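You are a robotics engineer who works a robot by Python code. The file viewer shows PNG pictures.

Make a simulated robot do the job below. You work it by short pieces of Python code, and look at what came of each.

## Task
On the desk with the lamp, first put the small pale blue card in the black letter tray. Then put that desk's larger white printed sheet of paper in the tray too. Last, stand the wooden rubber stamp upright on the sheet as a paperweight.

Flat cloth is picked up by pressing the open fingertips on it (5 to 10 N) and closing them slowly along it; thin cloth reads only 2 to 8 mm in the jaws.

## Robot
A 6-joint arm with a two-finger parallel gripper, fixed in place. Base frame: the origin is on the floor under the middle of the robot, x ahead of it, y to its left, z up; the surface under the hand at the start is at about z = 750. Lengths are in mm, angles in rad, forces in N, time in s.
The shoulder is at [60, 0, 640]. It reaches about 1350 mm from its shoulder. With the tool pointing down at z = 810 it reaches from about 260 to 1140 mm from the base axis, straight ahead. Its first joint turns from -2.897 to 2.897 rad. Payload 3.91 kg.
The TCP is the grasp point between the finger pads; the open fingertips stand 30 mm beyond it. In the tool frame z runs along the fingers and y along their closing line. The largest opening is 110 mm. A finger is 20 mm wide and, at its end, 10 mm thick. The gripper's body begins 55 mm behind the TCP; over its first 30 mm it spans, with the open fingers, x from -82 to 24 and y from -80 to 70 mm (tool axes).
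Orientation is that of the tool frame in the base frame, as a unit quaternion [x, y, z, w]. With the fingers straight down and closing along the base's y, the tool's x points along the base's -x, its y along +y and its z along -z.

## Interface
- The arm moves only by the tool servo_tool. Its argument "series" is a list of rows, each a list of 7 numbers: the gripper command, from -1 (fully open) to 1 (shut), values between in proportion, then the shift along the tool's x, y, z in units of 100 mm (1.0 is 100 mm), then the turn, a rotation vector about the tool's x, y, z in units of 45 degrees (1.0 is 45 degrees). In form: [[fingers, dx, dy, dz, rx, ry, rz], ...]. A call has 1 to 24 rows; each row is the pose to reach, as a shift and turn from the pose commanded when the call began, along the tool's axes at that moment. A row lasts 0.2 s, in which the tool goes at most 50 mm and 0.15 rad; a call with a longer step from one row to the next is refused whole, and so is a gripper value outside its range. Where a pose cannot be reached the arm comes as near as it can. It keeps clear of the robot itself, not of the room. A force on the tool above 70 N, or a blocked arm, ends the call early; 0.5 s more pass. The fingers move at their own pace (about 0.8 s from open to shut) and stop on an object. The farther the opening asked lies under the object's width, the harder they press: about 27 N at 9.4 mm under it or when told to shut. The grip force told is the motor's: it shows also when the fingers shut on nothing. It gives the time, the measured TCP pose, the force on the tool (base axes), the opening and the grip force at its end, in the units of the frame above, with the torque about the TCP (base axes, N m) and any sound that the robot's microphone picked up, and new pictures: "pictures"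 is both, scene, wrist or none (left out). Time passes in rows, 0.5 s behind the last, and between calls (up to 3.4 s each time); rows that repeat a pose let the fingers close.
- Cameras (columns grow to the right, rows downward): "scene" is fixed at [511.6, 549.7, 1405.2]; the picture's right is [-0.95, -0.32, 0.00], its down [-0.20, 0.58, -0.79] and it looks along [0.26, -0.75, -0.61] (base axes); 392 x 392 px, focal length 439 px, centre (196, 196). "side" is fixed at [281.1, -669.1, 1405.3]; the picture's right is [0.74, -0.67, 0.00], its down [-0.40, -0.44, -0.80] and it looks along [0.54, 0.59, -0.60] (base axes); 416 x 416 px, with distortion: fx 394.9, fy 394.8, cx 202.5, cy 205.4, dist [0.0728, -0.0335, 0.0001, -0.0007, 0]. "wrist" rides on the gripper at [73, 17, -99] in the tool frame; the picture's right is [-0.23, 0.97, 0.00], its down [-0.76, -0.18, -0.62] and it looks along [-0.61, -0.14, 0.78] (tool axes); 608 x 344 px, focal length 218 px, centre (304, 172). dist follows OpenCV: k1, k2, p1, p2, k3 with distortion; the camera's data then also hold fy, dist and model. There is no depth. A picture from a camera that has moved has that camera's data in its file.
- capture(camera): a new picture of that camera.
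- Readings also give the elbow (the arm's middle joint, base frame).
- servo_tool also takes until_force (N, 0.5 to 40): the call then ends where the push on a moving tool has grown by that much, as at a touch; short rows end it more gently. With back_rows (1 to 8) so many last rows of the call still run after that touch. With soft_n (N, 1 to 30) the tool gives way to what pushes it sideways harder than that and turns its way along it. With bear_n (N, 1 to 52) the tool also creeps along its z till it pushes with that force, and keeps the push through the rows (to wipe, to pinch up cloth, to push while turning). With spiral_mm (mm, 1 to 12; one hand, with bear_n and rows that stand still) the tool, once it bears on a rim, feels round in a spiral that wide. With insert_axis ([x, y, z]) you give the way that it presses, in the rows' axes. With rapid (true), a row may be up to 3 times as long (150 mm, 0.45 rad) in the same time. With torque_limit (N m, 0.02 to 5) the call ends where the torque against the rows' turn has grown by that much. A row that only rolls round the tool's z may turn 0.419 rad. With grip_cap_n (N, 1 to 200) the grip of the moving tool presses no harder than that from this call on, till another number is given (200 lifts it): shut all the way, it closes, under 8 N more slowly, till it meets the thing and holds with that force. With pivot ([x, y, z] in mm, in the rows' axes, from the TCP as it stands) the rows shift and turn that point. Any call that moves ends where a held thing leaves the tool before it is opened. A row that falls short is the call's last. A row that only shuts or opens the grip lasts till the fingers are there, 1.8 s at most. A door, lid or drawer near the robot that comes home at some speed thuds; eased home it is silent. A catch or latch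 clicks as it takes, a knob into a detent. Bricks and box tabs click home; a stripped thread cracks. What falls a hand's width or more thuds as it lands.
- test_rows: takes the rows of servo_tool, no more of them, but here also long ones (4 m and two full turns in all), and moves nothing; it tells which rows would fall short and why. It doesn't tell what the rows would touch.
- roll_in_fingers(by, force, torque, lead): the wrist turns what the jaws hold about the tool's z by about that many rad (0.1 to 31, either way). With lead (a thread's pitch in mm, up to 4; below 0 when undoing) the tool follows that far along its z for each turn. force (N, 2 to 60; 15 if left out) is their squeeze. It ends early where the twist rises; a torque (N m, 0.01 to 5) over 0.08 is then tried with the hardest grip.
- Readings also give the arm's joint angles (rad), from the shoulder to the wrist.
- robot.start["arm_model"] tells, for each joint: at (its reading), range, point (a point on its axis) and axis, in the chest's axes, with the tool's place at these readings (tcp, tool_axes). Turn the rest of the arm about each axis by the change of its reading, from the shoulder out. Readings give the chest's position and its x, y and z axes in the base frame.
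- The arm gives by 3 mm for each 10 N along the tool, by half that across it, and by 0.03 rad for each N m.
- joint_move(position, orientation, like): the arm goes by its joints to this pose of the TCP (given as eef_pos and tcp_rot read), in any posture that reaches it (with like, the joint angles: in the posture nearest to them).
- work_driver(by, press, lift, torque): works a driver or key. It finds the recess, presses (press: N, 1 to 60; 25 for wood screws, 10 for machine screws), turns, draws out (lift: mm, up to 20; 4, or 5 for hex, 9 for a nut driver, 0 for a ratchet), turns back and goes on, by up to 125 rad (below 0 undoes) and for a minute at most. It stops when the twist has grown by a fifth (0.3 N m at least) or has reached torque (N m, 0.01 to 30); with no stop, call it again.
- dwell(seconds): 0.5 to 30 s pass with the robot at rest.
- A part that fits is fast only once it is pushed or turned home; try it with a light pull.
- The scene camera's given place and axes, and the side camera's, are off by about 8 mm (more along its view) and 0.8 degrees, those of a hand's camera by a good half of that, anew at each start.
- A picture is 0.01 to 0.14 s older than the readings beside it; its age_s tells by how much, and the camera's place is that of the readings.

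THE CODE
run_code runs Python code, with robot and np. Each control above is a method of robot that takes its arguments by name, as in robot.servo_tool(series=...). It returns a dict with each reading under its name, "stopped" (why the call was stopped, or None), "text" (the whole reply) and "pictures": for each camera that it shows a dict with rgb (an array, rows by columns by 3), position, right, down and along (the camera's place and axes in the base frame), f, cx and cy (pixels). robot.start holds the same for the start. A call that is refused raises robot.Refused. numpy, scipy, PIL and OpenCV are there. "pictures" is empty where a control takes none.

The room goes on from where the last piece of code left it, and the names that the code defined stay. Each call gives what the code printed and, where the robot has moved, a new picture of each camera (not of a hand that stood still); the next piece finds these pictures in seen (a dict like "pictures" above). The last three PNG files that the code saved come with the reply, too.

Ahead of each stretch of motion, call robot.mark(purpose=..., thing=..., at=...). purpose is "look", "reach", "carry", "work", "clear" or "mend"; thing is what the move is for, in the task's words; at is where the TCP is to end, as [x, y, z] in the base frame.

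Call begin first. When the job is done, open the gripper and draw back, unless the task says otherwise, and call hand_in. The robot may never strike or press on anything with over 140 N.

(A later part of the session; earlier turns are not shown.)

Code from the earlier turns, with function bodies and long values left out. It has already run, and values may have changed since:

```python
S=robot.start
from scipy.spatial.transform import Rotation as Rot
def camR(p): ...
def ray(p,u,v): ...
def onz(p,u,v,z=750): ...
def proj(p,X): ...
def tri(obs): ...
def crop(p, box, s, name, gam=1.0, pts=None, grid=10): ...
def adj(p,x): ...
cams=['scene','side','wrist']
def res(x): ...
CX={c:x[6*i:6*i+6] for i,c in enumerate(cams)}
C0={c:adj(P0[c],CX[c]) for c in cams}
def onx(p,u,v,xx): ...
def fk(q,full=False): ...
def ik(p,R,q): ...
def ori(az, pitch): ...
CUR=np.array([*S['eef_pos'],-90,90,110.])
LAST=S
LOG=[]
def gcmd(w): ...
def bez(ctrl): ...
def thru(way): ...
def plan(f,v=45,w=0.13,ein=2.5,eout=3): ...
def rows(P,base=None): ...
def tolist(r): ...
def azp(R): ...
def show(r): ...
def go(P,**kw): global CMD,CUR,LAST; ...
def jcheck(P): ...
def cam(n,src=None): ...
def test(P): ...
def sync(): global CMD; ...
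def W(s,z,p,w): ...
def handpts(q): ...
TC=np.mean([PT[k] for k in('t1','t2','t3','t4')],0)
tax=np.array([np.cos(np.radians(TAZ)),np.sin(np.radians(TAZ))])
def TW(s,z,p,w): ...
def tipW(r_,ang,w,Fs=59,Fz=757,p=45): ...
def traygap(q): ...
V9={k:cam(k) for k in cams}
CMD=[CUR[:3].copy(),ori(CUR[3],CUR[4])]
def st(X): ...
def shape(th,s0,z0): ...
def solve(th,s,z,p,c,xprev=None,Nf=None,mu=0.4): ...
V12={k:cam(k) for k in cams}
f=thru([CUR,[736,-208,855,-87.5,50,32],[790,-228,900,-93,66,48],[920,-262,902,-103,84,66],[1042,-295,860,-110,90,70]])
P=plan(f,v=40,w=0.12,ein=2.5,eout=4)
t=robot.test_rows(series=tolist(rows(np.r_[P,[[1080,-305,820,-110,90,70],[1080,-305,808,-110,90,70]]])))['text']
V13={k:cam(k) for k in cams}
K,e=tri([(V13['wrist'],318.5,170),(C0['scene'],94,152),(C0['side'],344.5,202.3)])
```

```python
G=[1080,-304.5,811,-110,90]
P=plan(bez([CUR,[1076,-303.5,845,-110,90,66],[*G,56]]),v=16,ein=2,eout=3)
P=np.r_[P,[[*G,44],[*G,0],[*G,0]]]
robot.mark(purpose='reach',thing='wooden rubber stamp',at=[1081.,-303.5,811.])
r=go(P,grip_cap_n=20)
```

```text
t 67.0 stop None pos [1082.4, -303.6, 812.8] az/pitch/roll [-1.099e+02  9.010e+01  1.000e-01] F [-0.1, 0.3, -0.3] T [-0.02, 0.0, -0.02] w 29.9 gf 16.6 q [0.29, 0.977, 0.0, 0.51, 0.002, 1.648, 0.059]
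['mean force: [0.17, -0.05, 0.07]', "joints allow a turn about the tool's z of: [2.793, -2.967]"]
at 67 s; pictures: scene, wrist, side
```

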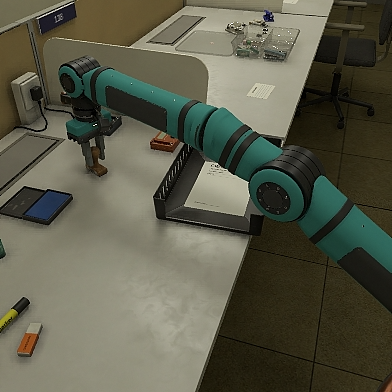

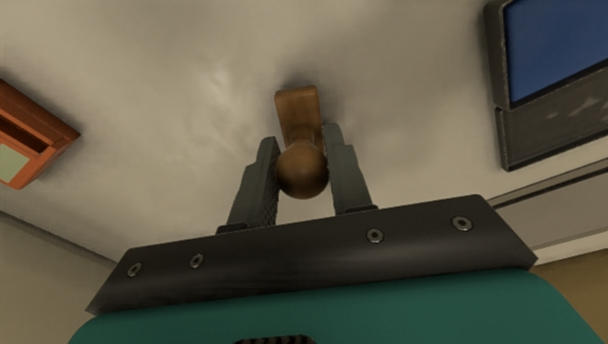

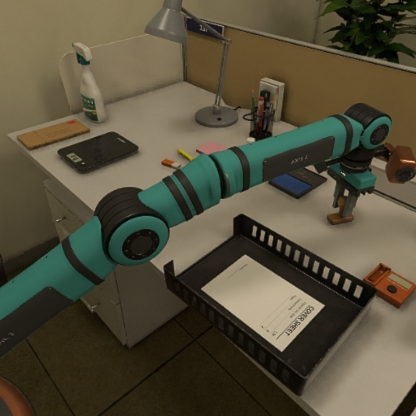

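```python
D=TC[:2]-3*tax+[-1,0]
f=thru([CUR,[1075,-305,835,-110,90,0],[1020,-311,890,-111,90,0],[900,-324,914,-114,90,0],[790,-336,905,-117,90,0],[*(D+[6,0]),865,-118,90,0],[*D,827,-118,90,0]])
P=plan(f,v=32,w=0.1,ein=4,eout=5)
for q in P: print(q.round(0), round(q[2]-63))
J=jcheck(P); t=robot.test_rows(series=tolist(rows(P)))['text']; print(t)
if 'every row' in t:
    robot.mark(purpose='carry',thing='wooden rubber stamp',at=[*map(float,D),817.5])
    r=go(P)
```

```text
[1079. -305.  818. -110.   90.    0.] 755
[1076. -305.  832. -110.   90.    0.] 769
[1067. -306.  851. -110.   90.    0.] 788
[1048. -308.  872. -110.   90.    0.] 809
[1022. -311.  889. -111.   90.    0.] 826
[ 992. -314.  899. -112.   90.    0.] 836
[ 962. -317.  907. -112.   90.    0.] 844
[ 931. -321.  912. -113.   90.    0.] 849
[ 899. -324.  914. -114.   90.    0.] 851
[ 868. -327.  913. -115.   90.    0.] 850
[ 836. -331.  911. -116.   90.    0.] 848
[ 805. -334.  907. -117.   90.    0.] 844
[ 775. -338.  899. -117.   90.    0.] 836
[ 753. -341.  881. -118.   90.    0.] 818
[ 742. -342.  861. -118.   90.    0.] 798
[ 738. -342.  844. -118.   90.    0.] 781
[ 737. -342.  833. -118.   90.    0.] 770
[ 737. -342.  827. -118.   90.    0.] 764
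n 18 qmin [ 0.29  0.31  0.47 -0.    1.2   0.02] qmax [ 0.46  0.99  1.63 -0.    1.7   0.06] maxstep [0.02 0.08 0.13 0.   0.05 0.01]
every row is in reach
t 70.0 stop stopped in row 13: the held thing left the tool; the commanded pose is now the measured one pos [829.9, -331.2, 907.9] az/pitch/roll [-116.1   89.9    0.3] F [0.2, 0.0, -0.7] T [0.01, 0.05, -0.01] w 5.5 gf 0.0 q [0.407, 0.422, 0.0, 1.311, 0.002, 1.408, 0.045]
["joints allow a turn about the tool's z of: [2.967, -2.967]", 'stopped in row 13: the held thing left the tool; the commanded pose is now the measured one']
at 70 s; pictures: scene, wrist, side
```

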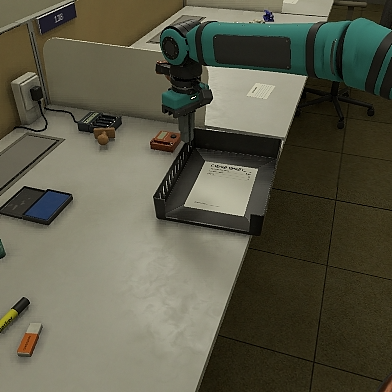

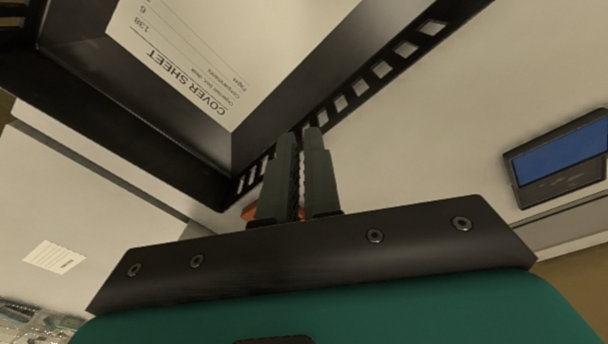

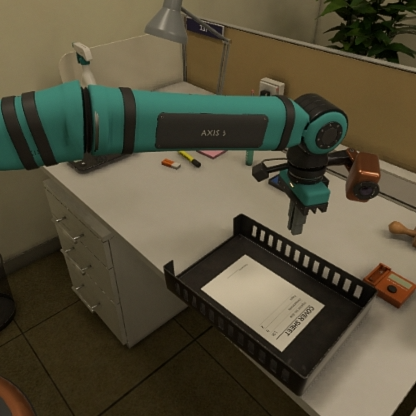

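```python
print(LAST['text'])
V14={k:cam(k) for k in cams}
crop(V14['scene'],(70,100,190,185),12,'a.png',0.7,grid=5)
crop(V14['side'],(356,195,416,315),10,'b.png',0.7,grid=5)
crop(C0['scene'],(70,100,190,185),12,'c.png',0.7,grid=5)
```

```text
time: 70.0
eef_pos: [829.9, -331.2, 907.9]
tcp_rot: [0.226, 0.974, 0.0, -0.003]
force: [0.2, 0.0, -0.7]
torque: [0.01, 0.05, -0.01]
width: 5.5
gripper_force: 0.0
joint angles: [0.407, 0.422, 0.0, 1.311, 0.002, 1.408, 0.045]
elbow: [321.9, -113.3, 1161.1]
joints allow a turn about the tool's z of: [2.967, -2.967]
chest position: [64.5, -0.9, 639.8]
chest axes: [[1.0, -0.0001, -0.0064], [0.0001, 1.0, 0.0018], [0.0064, -0.0018, 1.0]]
stopped in row 13: the held thing left the tool; the commanded pose is now the measured one
at 70 s; pictures: a.png, b.png, c.png
```

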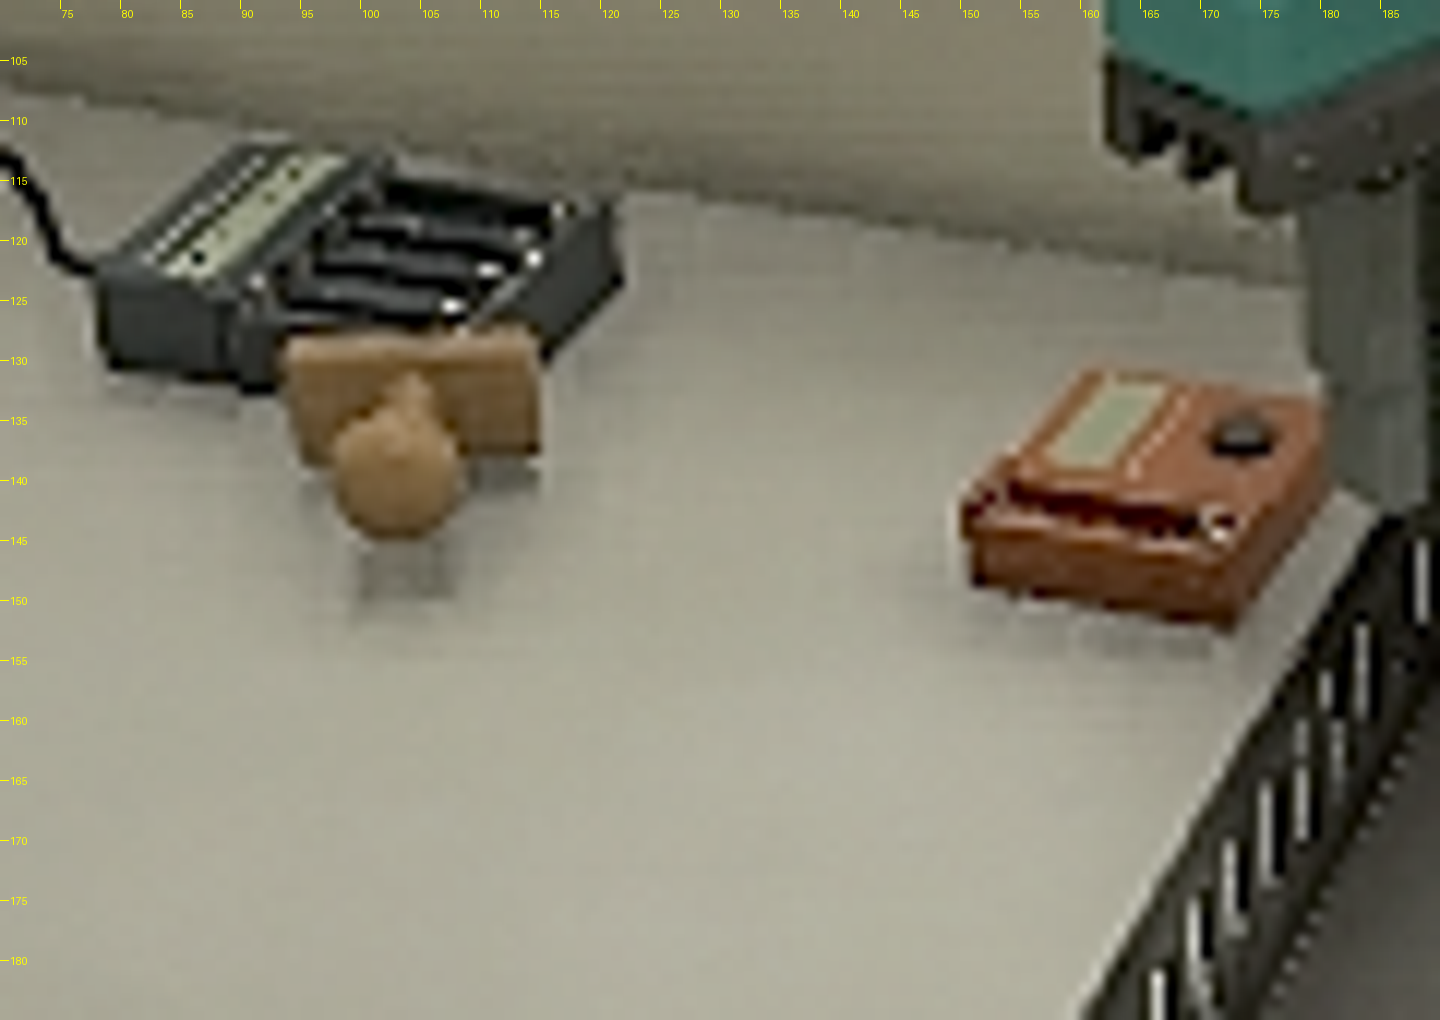

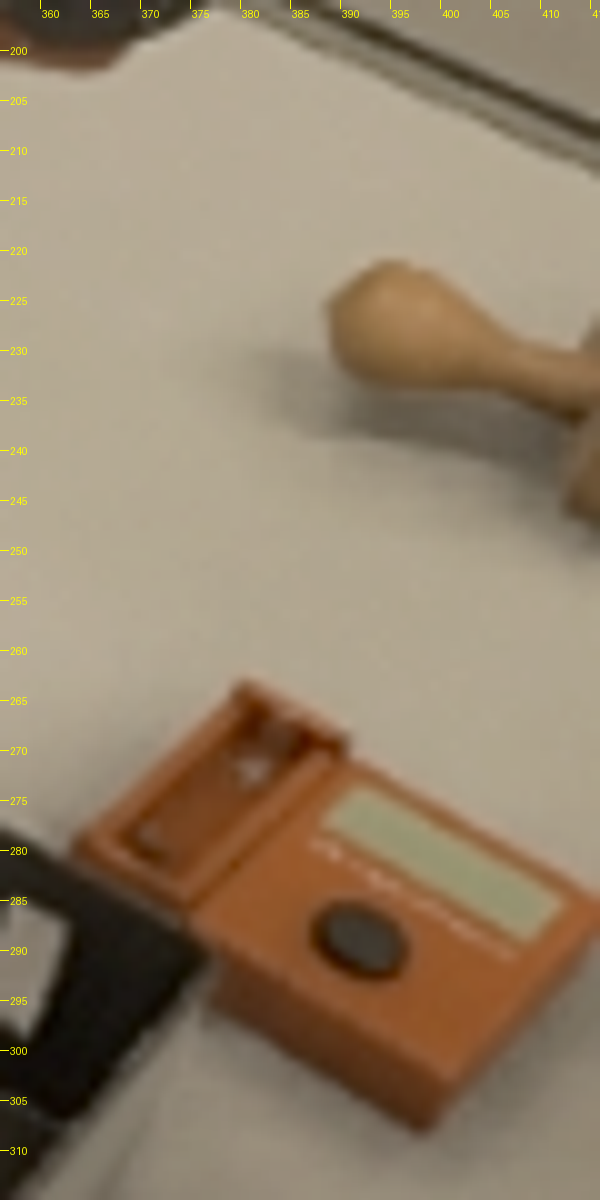

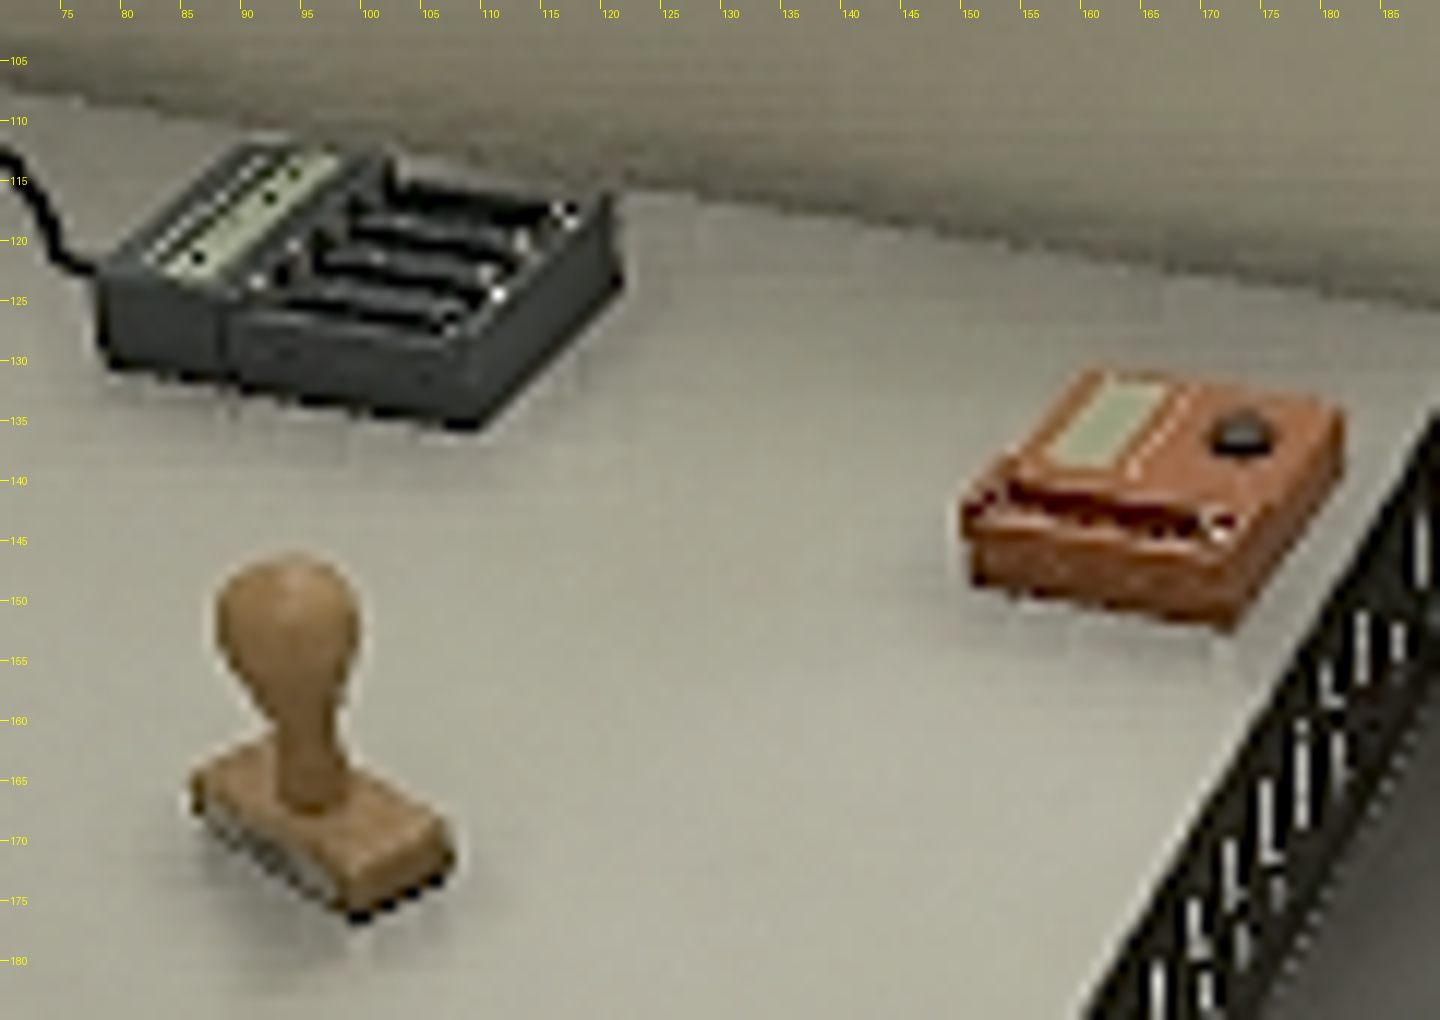

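```python
c1=robot.capture(camera='scene')['pictures']['scene']; c2=robot.capture(camera='side')['pictures']['side']
V15={'scene':adj(c1,CX['scene']),'side':adj(c2,CX['side'])}
print(np.abs(c1['rgb'][120:150,90:120].astype(int)-V14['scene']['rgb'][120:150,90:120]).mean())
K2,e=tri([(V14['scene'],103,139.5),(V14['side'],395,227.5)]); print('knob',K2,e)
print('low edge',[onz(V14['scene'],u,v,751).round(1) for u,v in [(95,138.8),(115,137.8)]])
print('up edge',[onz(V14['scene'],u,v,777).round(1) for u,v in [(93.5,130),(115,129)]])
print('neck',onz(V14['side'],412,232.5,764), 'corner',onz(V14['side'],412.5,246,751))
print('charger',[onz(C0['scene'],u,v,750).round() for u,v in [(79,130.5),(109.5,136),(122,123.5)]])
print('tester',[onz(C0['scene'],u,v,750).round() for u,v in [(151,148.5),(172.5,152.5),(182,139)]])
print('divider',[onz(C0['scene'],u,v,750).round() for u,v in [(70,107),(140,118),(204,127)]])
print('old base',[onz(V13['wrist'],u,v,767).round(1) for u,v in [(297,118),(328,114)]])
crop(V15['scene'],(70,100,190,185),12,'a.png',0.7,grid=5)
def tb(r,L): return Rot.from_quat(r['tcp_rot']).apply(L)+np.array(r['eef_pos'])
box=[[x,y,z] for x in(-48,-84) for y in(-80,-10) for z in(-72,-140)]
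crop(C0['side'],(130,30,340,170),6,'b.png',0.6,tb(S,box))
crop(V9['scene'],(50,280,200,392),8,'c.png',0.6,tb([l for l in LOG if abs(l['time']-39.5)<0.1][0],box))
```

```text
15.454074074074073
knob [1122.08824378 -422.76964813  776.9761457 ] [array([-0.1, -0.2]), array([-0.2,  0.2])]
low edge [array([1171.5, -457.8,  751. ]), array([1116.9, -482.6,  751. ])]
up edge [array([1175.9, -464. ,  777. ]), array([1117.5, -490.3,  777. ])]
neck [1152.50616137 -453.77278332  764.        ] corner [1123.08576149 -472.89768908  751.        ]
charger [array([1246., -490.,  750.]), array([1139., -489.,  750.]), array([1139., -575.,  750.])]
tester [array([ 989., -461.,  750.]), array([ 921., -460.,  750.]), array([ 922., -542.,  750.])]
divider [array([1363., -627.,  750.]), array([1101., -628.,  750.]), array([ 883., -636.,  750.])]
old base [array([1048.3, -303.5,  767. ]), array([1060.7, -277.6,  767. ])]
at 70 s; pictures: a.png, b.png, c.png
```

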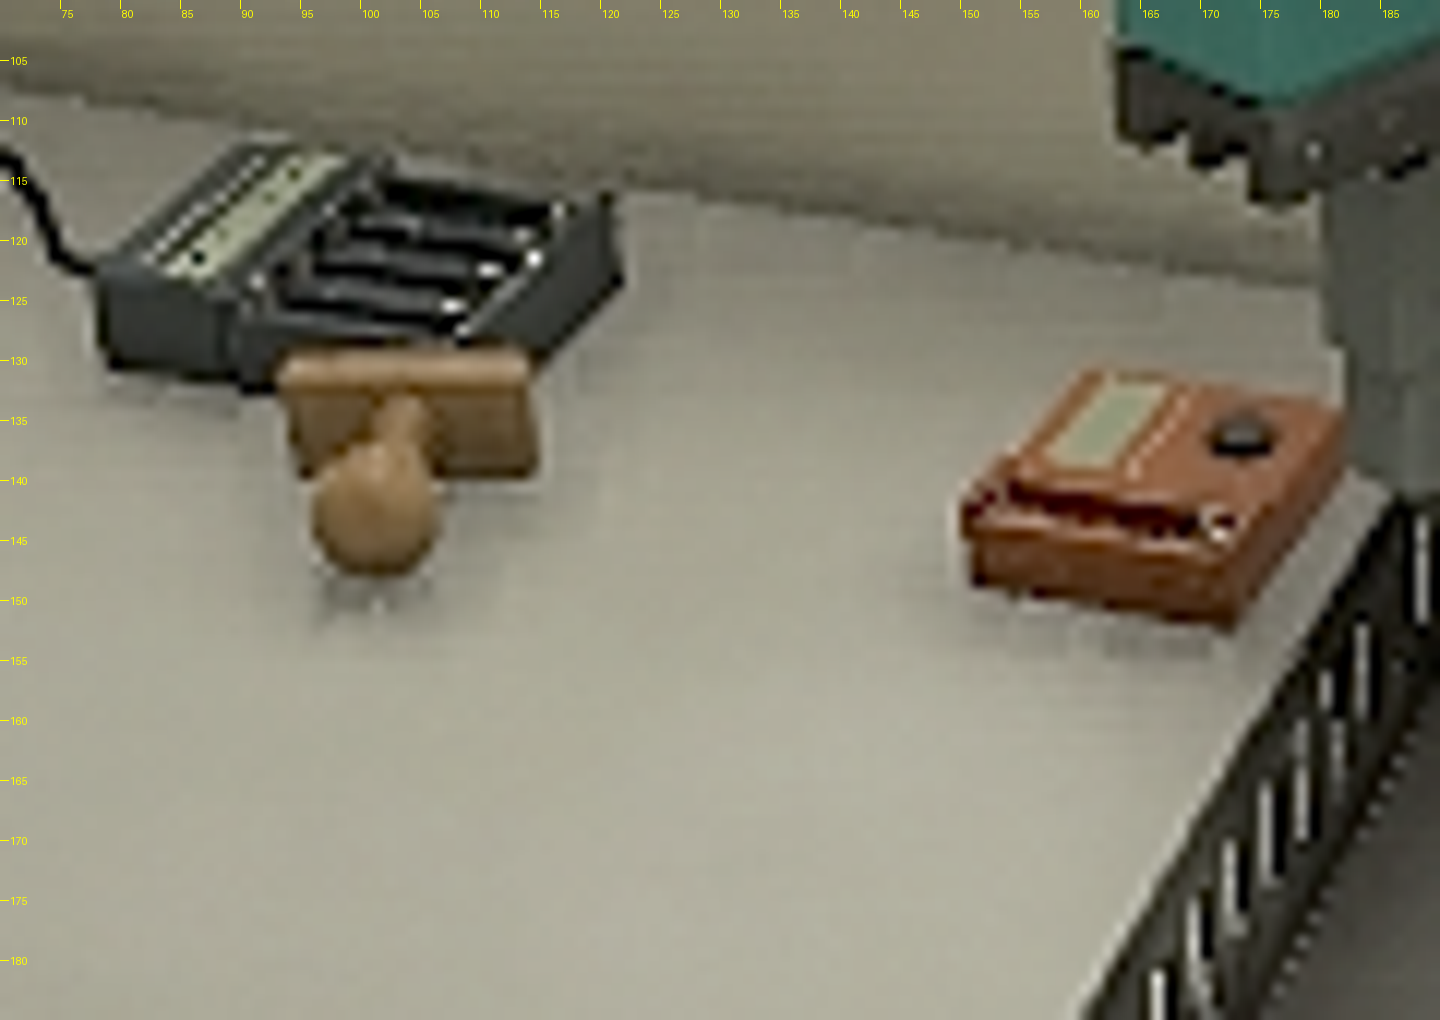

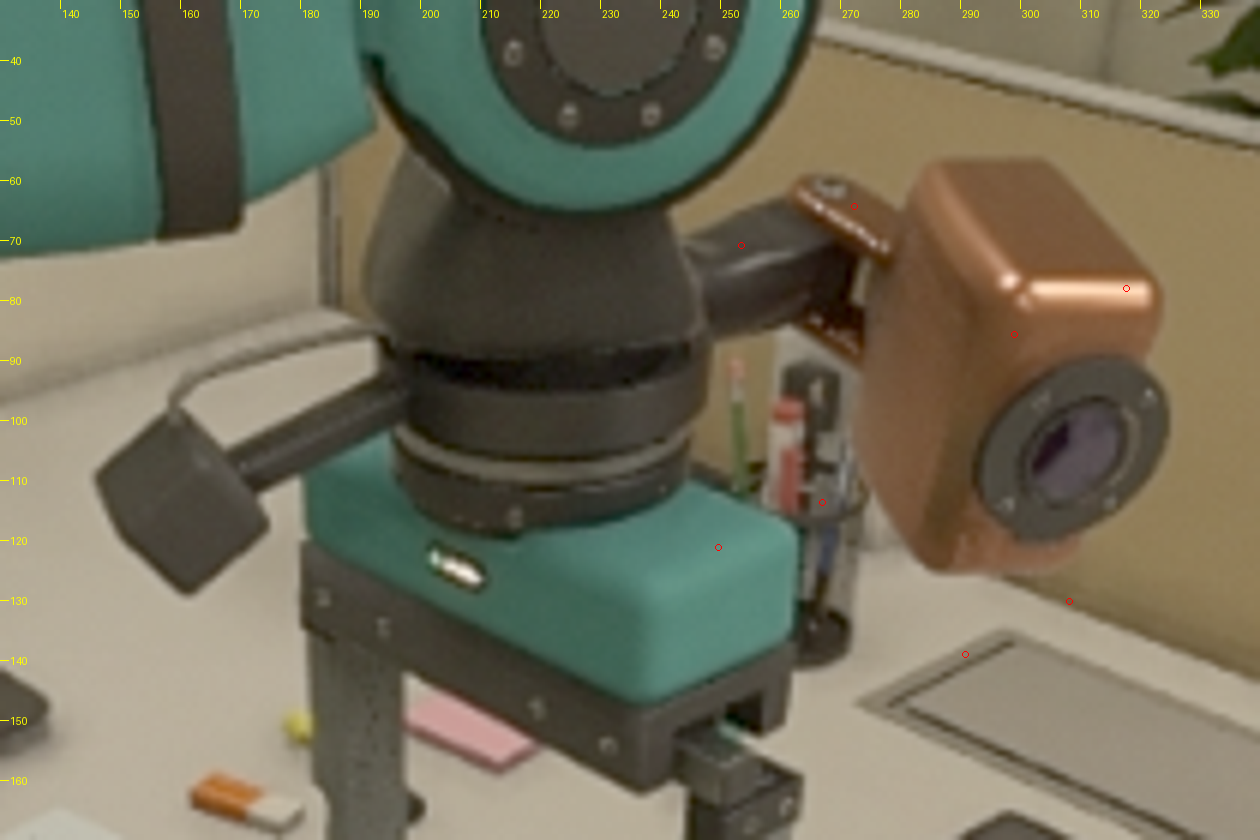

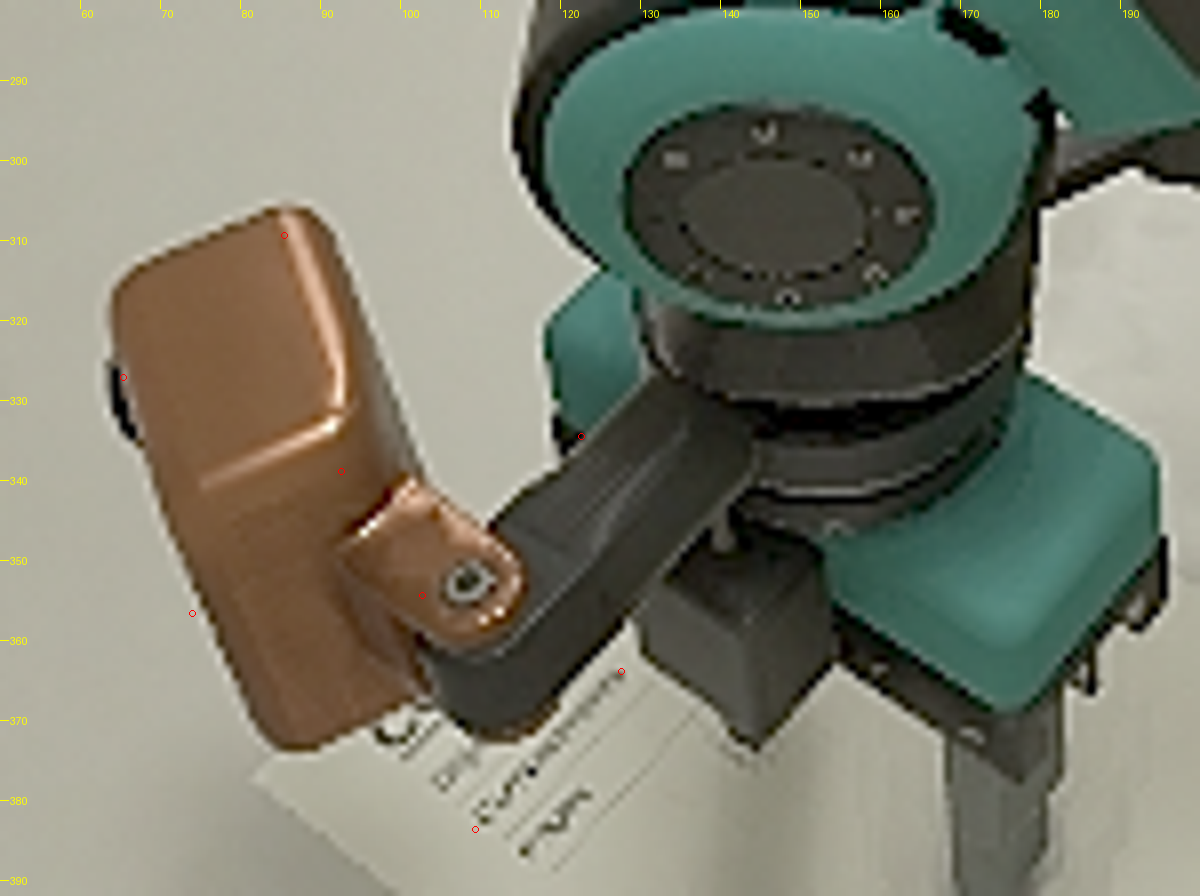

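```python
c1b=robot.capture(camera='scene')['pictures']['scene']
print(np.abs(c1b['rgb'][120:150,90:120].astype(int)-c1['rgb'][120:150,90:120]).mean())
crop(V15['side'],(376,205,416,260),18,'a.png',0.7,grid=5)
crop(V15['scene'],(85,118,125,155),24,'b.png',0.7,grid=5)
print('low edge',[onz(V15['scene'],u,v,751).round(1) for u,v in [(95,139.7),(114.7,139.7)]])
print('up edge',[onz(V15['scene'],u,v,778).round(1) for u,v in [(93,132),(114.3,132),(94,129),(114,129)]])
print('knob',onz(V15['scene'],101.3,143,765.5))
```

```text
0.8155555555555556
low edge [array([1168.7, -453. ,  751. ]), array([1112.4, -471.9,  751. ])]
up edge [array([1170.1, -451. ,  778. ]), array([1110. , -471.2,  778. ]), array([1176.5, -468.5,  778. ]), array([1119.4, -487.7,  778. ])]
knob [1127.22581027 -419.68132602  765.5       ]
at 70 s; pictures: a.png, b.png
```

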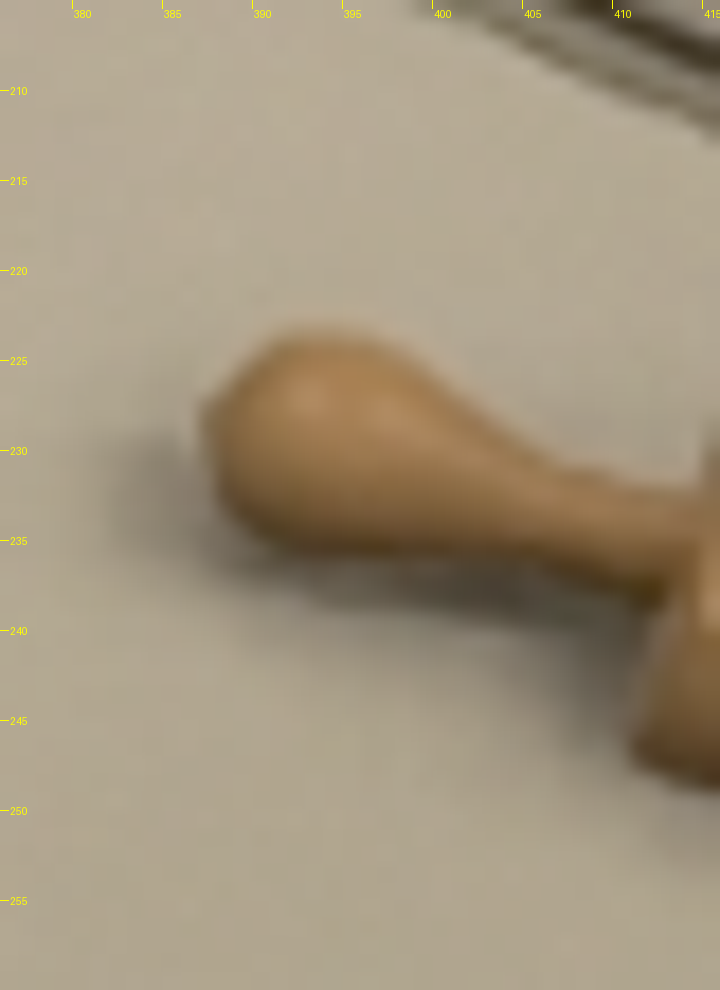

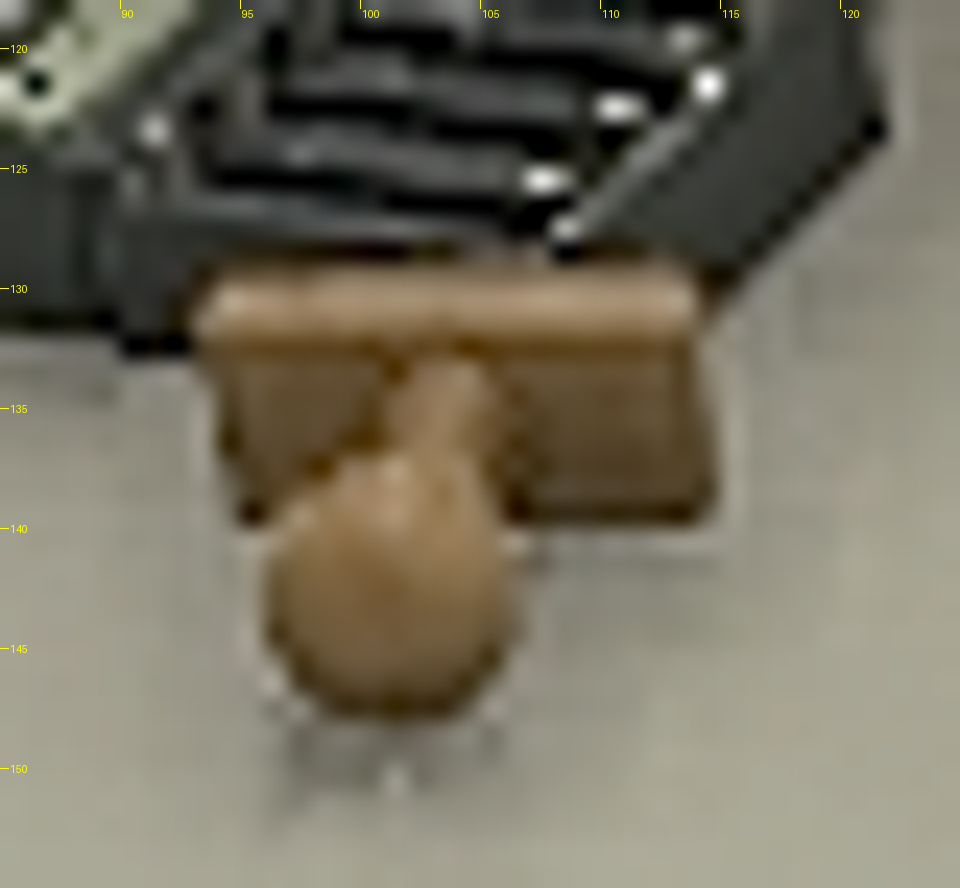

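```python
ori_p=ori
def ori(az,lean): return ori_p(az,90)*Rot.from_rotvec([0,np.radians(lean),0])
def azp(R):
    M=R.as_matrix(); az=np.arctan2(-M[1,1],-M[0,1]); az=az-2*np.pi if az>np.pi/2 else az
    x0=np.array([np.sin(az),-np.cos(az),0])
    return np.degrees(az),np.degrees(np.arctan2(M[:,2]@x0,-M[2,2])),np.degrees(np.arcsin(M[2,1]))
def handpts(q):
    w=q[5]/2; L=[[x,sy*y,z] for x in(-10,10) for sy in(-1,1) for y,z in((w,30),(w+10,30),(w+15,5),(w+15,-55))]
    L+=[[x,y,z] for x in(-24,24) for y in(-70,70) for z in(-55,-75,-100)]
    L+=[[x,y,z] for x in(-45,-90) for y in(-90,-40,12) for z in(-72,-95,-115,-135,-152)]
    L+=[[80+a,19+b,-108+c] for a,c in((20,0),(-20,0),(0,20),(0,-20),(12,12)) for b in(-16,16)]
    L+=[[70*np.cos(t),70*np.sin(t),z] for t in np.arange(0,6.28,.5) for z in(-160,-207)]
    return ori(q[3],q[4]).apply(L)+q[:3]
a0=azp(CMD[1]); print(a0,CUR)
CUR[3:6]=[a0[0],a0[1],5.5]
SB=np.array([1145.5,-477.]); SAZ=-161.5
def SW(u,v,lean,w):
    # u,v: fingertip middle, from the stamp's sole along its axis, and over the desk
    a=np.array([np.sin(np.radians(SAZ)),-np.cos(np.radians(SAZ))])
    tip=np.array([*(SB+u*a),750+v]); return [*(tip-30*ori(SAZ,lean).as_matrix()[:,2]),SAZ,lean,w]
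print(np.round(SW(9.5,13,-50,85),1))
f=thru([CUR,[960,-345,905,-138,-12,55],SW(75,78,-30,85)])
P=plan(f,v=35,w=0.11,ein=2.5,eout=3)
for q in P: print(q.round(0),traygap(q))
P2=np.array([SW(45,45,-47,85),SW(9.5,13,-50,85),SW(15,50,-48,0),[1040,-400,880,-163,-25,0],[900,-370,905,-170,15,0],[760,-340,885,-176,38,0],TW(-6,788,0,0)],float); P2[-1,3:5]=[-176.5,40]
for q in P2: print(q.round(0),traygap(q))
J=jcheck(np.r_[P,P2]); print(J[-8:].round(2)); test(np.r_[P,P2])
```

```text
(np.float64(-116.12644753820481), np.float64(0.3349191039608048), np.float64(-0.07771167393072344)) [ 829.9        -331.2         907.9        -116.1269018    89.92228567
    0.        ]
[1135.2 -446.2  782.3 -161.5  -50.    85. ]
[ 840. -331.  908. -118.   -1.   10.] (62, 878)
[ 860. -332.  908. -121.   -2.   19.] (61, 877)
[ 889. -335.  907. -126.   -5.   32.] (61, 876)
[ 920. -339.  906. -131.   -8.   43.] (66, 875)
[ 950. -343.  905. -136.  -11.   52.] (80, 874)
[ 981. -349.  903. -141.  -14.   60.] (99, 872)
[1011. -356.  897. -146.  -17.   67.] (119, 865)
[1041. -364.  887. -150.  -21.   74.] (139, 856)
[1069. -374.  876. -155.  -24.   79.] (158, 844)
[1093. -383.  865. -158.  -27.   82.] (170, 834)
[1109. -389.  858. -160.  -29.   84.] (179, 827)
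[1117. -392.  854. -162.  -30.   85.] (185, 823)
[1124. -414.  815. -162.  -47.   85.] (172, 788)
[1135. -446.  782. -162.  -50.   85.] (173, 755)
[1134. -442.  820. -162.  -48.    0.] (180, 793)
[1040. -400.  880. -163.  -25.    0.] (140, 849)
[ 900. -370.  905. -170.   15.    0.] (62, 873)
[ 760. -340.  885. -176.   38.    0.] (88, 855)
[ 738. -339.  788. -176.   40.    0.] (23, 759)
n 19 qmin [ 0.26  0.44  0.41 -0.83  1.04  0.09] qmax [0.6  1.02 1.53 0.53 1.72 1.25] maxstep [0.14 0.19 0.42 0.58 0.36 0.24]
[[ 0.28  1.02  0.41 -0.43  1.41  0.98]
 [ 0.26  0.93  0.73 -0.76  1.09  1.22]
 [ 0.28  0.98  0.71 -0.83  1.04  1.25]
 [ 0.28  0.98  0.63 -0.76  1.11  1.17]
 [ 0.32  0.8   0.77 -0.37  1.33  1.  ]
 [ 0.46  0.66  0.95  0.21  1.69  0.95]
 [ 0.58  0.47  1.37  0.52  1.72  0.89]
 [ 0.6   0.49  1.53  0.53  1.6   0.8 ]]
every row is in reach
at 70 s; pictures: scene, wrist, side
```

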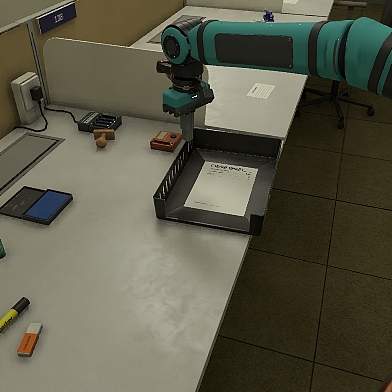

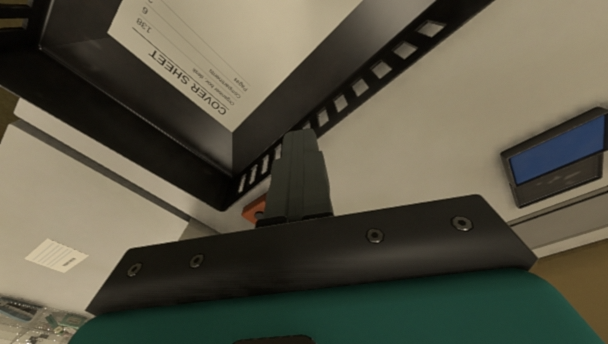

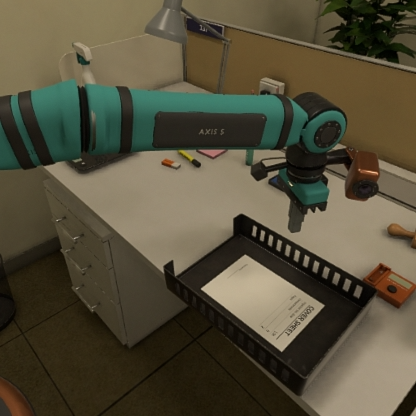

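```python
f=thru([CUR,[960,-345,902,-138,-15,55],SW(70,72,-35,88)])
P=plan(f,v=35,w=0.11,ein=2.5,eout=4)
robot.mark(purpose='mend',thing='wooden rubber stamp',at=[1135.,-446.,782.])
r=go(P); print(CUR)
```

```text
t 73.7 stop None pos [1116.5, -393.0, 850.5] az/pitch/roll [-161.4  -35.1    0.3] F [0.2, 0.4, 0.2] T [-0.01, 0.01, 0.02] w 88.1 gf 0.0 q [0.269, 0.942, 0.0, 0.572, -0.517, 1.283, 1.042]
["joints allow a turn about the tool's z of: [1.92, -4.014]"]
[1117.82871983 -394.29926106  846.57456133 -161.5         -35.
   88.        ]
at 74 s; pictures: scene, wrist, side
```

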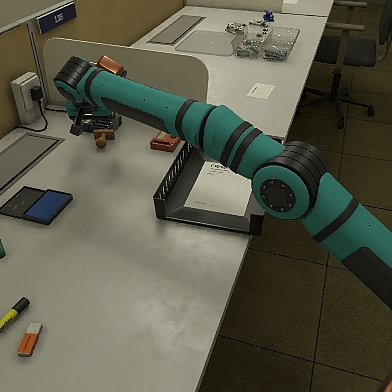

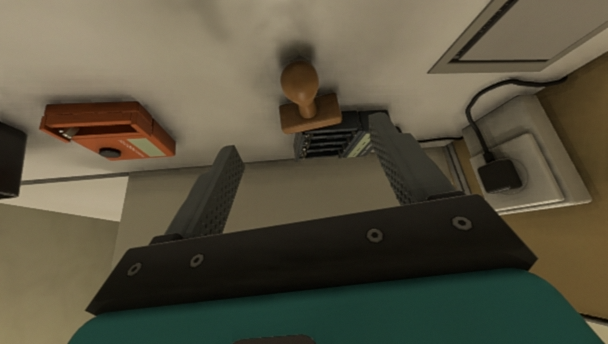

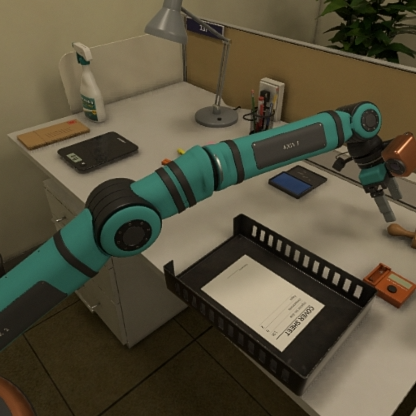

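```python
V16={k:cam(k) for k in cams}
def stamp_pts(SB,az):
    a=np.array([np.sin(np.radians(az)),-np.cos(np.radians(az)),0]); b=np.array([a[1],-a[0],0]); o=np.array([*SB,750])
    return np.array([o+u*a+t*b+[0,0,v] for u in(3,16) for t in(-31,31) for v in(0,29)]+[o+60*a+[0,0,15.5]])
crop(V16['wrist'],(255,45,375,165),10,'a.png',0.65,stamp_pts(SB,SAZ),grid=5)
crop(V16['side'],(366,170,416,260),12,'b.png',0.7,stamp_pts(SB,SAZ),grid=5)
```

```text
at 74 s; pictures: a.png, b.png
```

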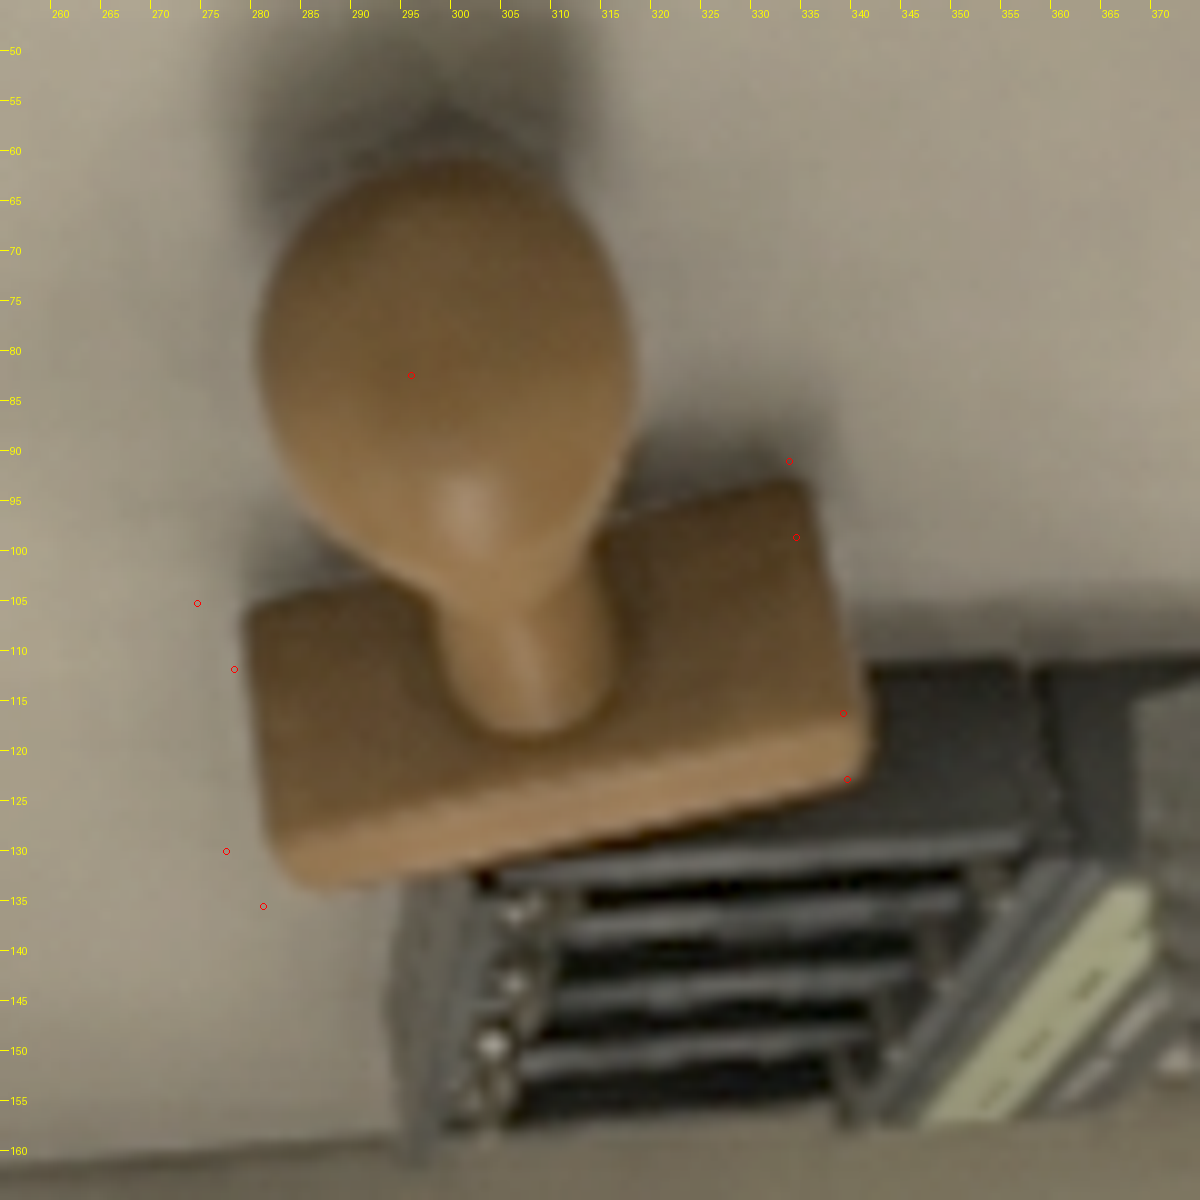

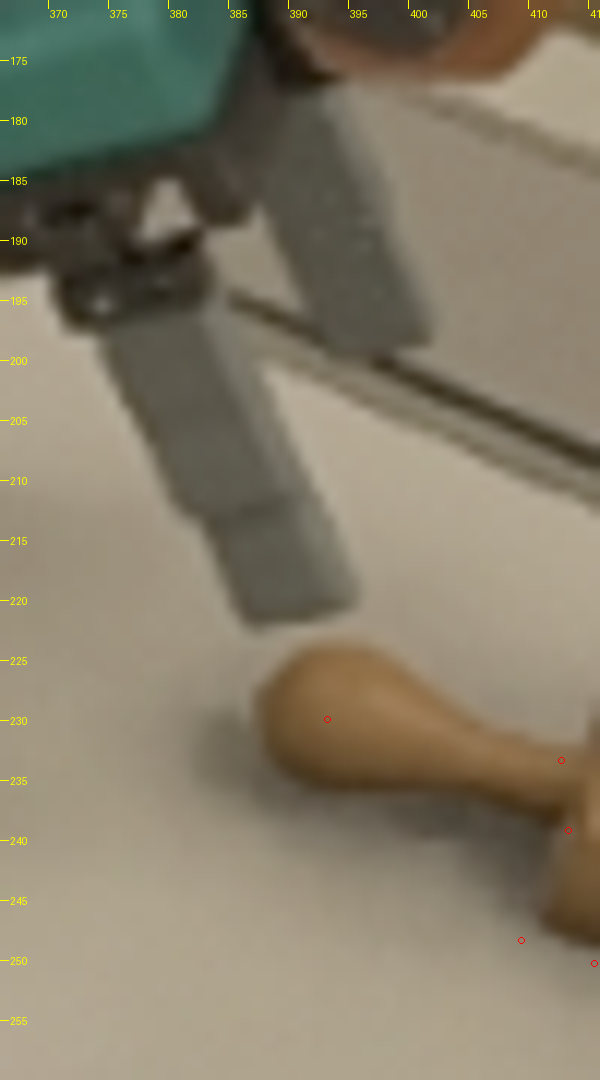

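```python
w=V16['wrist']
lo=np.array([onz(w,u,v,750.7) for u,v in [(279,106),(335.7,92.3)]]); print(lo.round(1),lo.mean(0),np.degrees(np.arctan2(*(lo[1]-lo[0])[[1,0]])),np.linalg.norm(lo[1]-lo[0]))
for z in (775,777,779):
    up=np.array([onz(w,u,v,z) for u,v in [(281.5,129.8),(340.8,116.7),(285,135),(342,122.8)]]); print(z,up.round(1).tolist(),up[:2].mean(0).round(1),up[2:].mean(0).round(1))
print('knob',tri([(w,299.7,80.5),(V15['scene'],101.3,143),(V15['side'],393.8,229.6)]))
print('charger',onz(w,357,110.7,750),onz(w,375,110.2,750))
print('base height when upright')
for z in (763,766,769): print(z,[onz(V13['wrist'],u,v,z).round(1) for u,v in [(298,118),(327,114)]],[onz(C0['side'],u,v,z).round(1) for u,v in [(327.5,215.5),(333,221.5)]])
```

```text
[[1115.4 -472.2  750.7]
 [1171.8 -453.   750.7]] [1143.57080405 -462.55457228  750.7       ] 18.796614454712874 59.592126231249715
775 [[1115.6, -478.8, 775.0], [1174.3, -459.2, 775.0], [1119.8, -490.7, 775.0], [1179.3, -471.3, 775.0]] [1144.9 -469.   775. ] [1149.6 -481.   775. ]
777 [[1115.3, -475.1, 777.0], [1172.9, -456.0, 777.0], [1119.4, -486.9, 777.0], [1177.8, -467.9, 777.0]] [1144.1 -465.5  777. ] [1148.6 -477.4  777. ]
779 [[1114.9, -471.5, 779.0], [1171.5, -452.7, 779.0], [1119.0, -483.1, 779.0], [1176.3, -464.4, 779.0]] [1143.2 -462.1  779. ] [1147.7 -473.7  779. ]
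knob (array([1128.88005203, -420.13292964,  764.64657077]), [array([-0.7,  1.1]), array([-0.4,  0.1]), array([-0.1,  0.2])])
charger [1208.31949885 -488.70762609  750.        ] [1231.70016045 -489.43035607  750.        ]
base height when upright
763 [array([1050.3, -303.8,  763. ]), array([1061.9, -279. ,  763. ])] [array([1060.4, -279.5,  763. ]), array([1049.7, -302.8,  763. ])]
766 [array([1049.2, -303. ,  766. ]), array([1060.6, -278.5,  766. ])] [array([1056.7, -281.3,  766. ]), array([1046.1, -304.5,  766. ])]
769 [array([1048.1, -302.2,  769. ]), array([1059.4, -278.1,  769. ])] [array([1053.1, -283.1,  769. ]), array([1042.5, -306.2,  769. ])]
at 74 s; pictures: none, as the robot has not moved
```

```python
SB=np.array([1148.6,-478.1]); SAZ=-161.3
off=np.array([-1.3,1.3,3.0,0,0,0])
robot.mark(purpose='mend',thing='wooden rubber stamp',at=[float(a) for a in SW(9.5,13,-50,80)[:3]])
pre=np.array(SW(21,26,-50,84))
P=plan(bez([CUR,np.array(SW(45,52,-46,86))-off,pre-off]),v=16,w=0.06,ein=2,eout=4)
r=go(P)
off=np.r_[np.array(r['eef_pos'])-CUR[:3],0,0,0]; print('off',off)
```

```text
t 75.7 stop None pos [1136.3, -436.0, 796.2] az/pitch/roll [-161.   -50.2    0.2] F [0.2, 0.1, 0.4] T [0.02, -0.02, 0.02] w 84.4 gf 0.1 q [0.274, 0.949, 0.0, 0.724, -0.82, 1.044, 1.248]
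["joints allow a turn about the tool's z of: [1.745, -4.189]"]
off [0.5009868  1.74042908 3.91637171 0.         0.         0.        ]
at 76 s; pictures: scene, wrist, side
```

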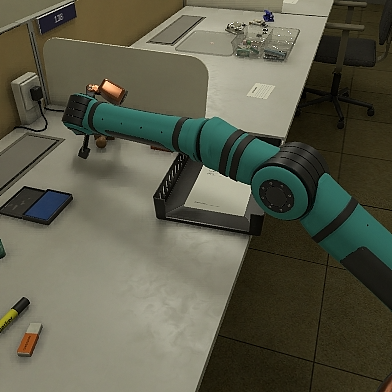

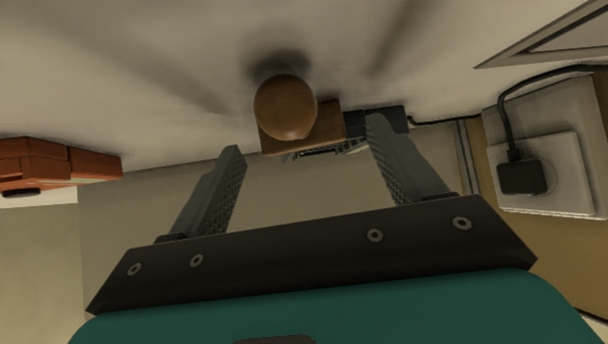

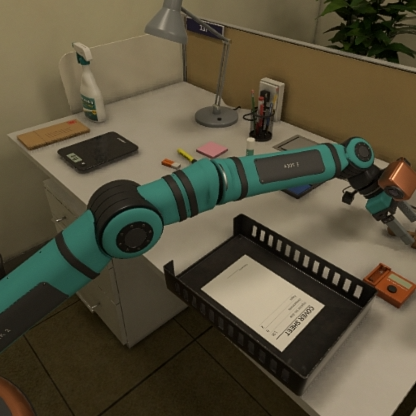

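```python
V17={k:cam(k) for k in cams}
def stamp_pts(SB,az):
    a=np.array([np.sin(np.radians(az)),-np.cos(np.radians(az)),0]); b=np.array([a[1],-a[0],0]); o=np.array([*SB,750])
    return np.array([o+u*a+t*b+[0,0,v] for u in(3,16) for t in(-30,30) for v in(0,28)]+[o+60*a+[0,0,15]])
fp=tb(LAST,[[x,y,30] for x in(-10,10) for y in(-42.2,42.2)])
crop(V17['wrist'],(210,60,400,190),8,'a.png',0.6,np.r_[stamp_pts(SB,SAZ),fp],grid=10)
print(Rot.from_quat(LAST['tcp_rot']).inv().apply(stamp_pts(SB,SAZ)-LAST['eef_pos']).round(1))
```

```text
[[  9.3 -32.2  60.8]
 [-12.2 -32.1  42.8]
 [  9.3  27.8  61.1]
 [-12.2  27.9  43.2]
 [ 17.6 -32.1  50.8]
 [ -3.8 -32.   32.8]
 [ 17.6  27.9  51.1]
 [ -3.9  28.   33.2]
 [ 34.3  -1.9   7.6]]
at 76 s; pictures: a.png
```

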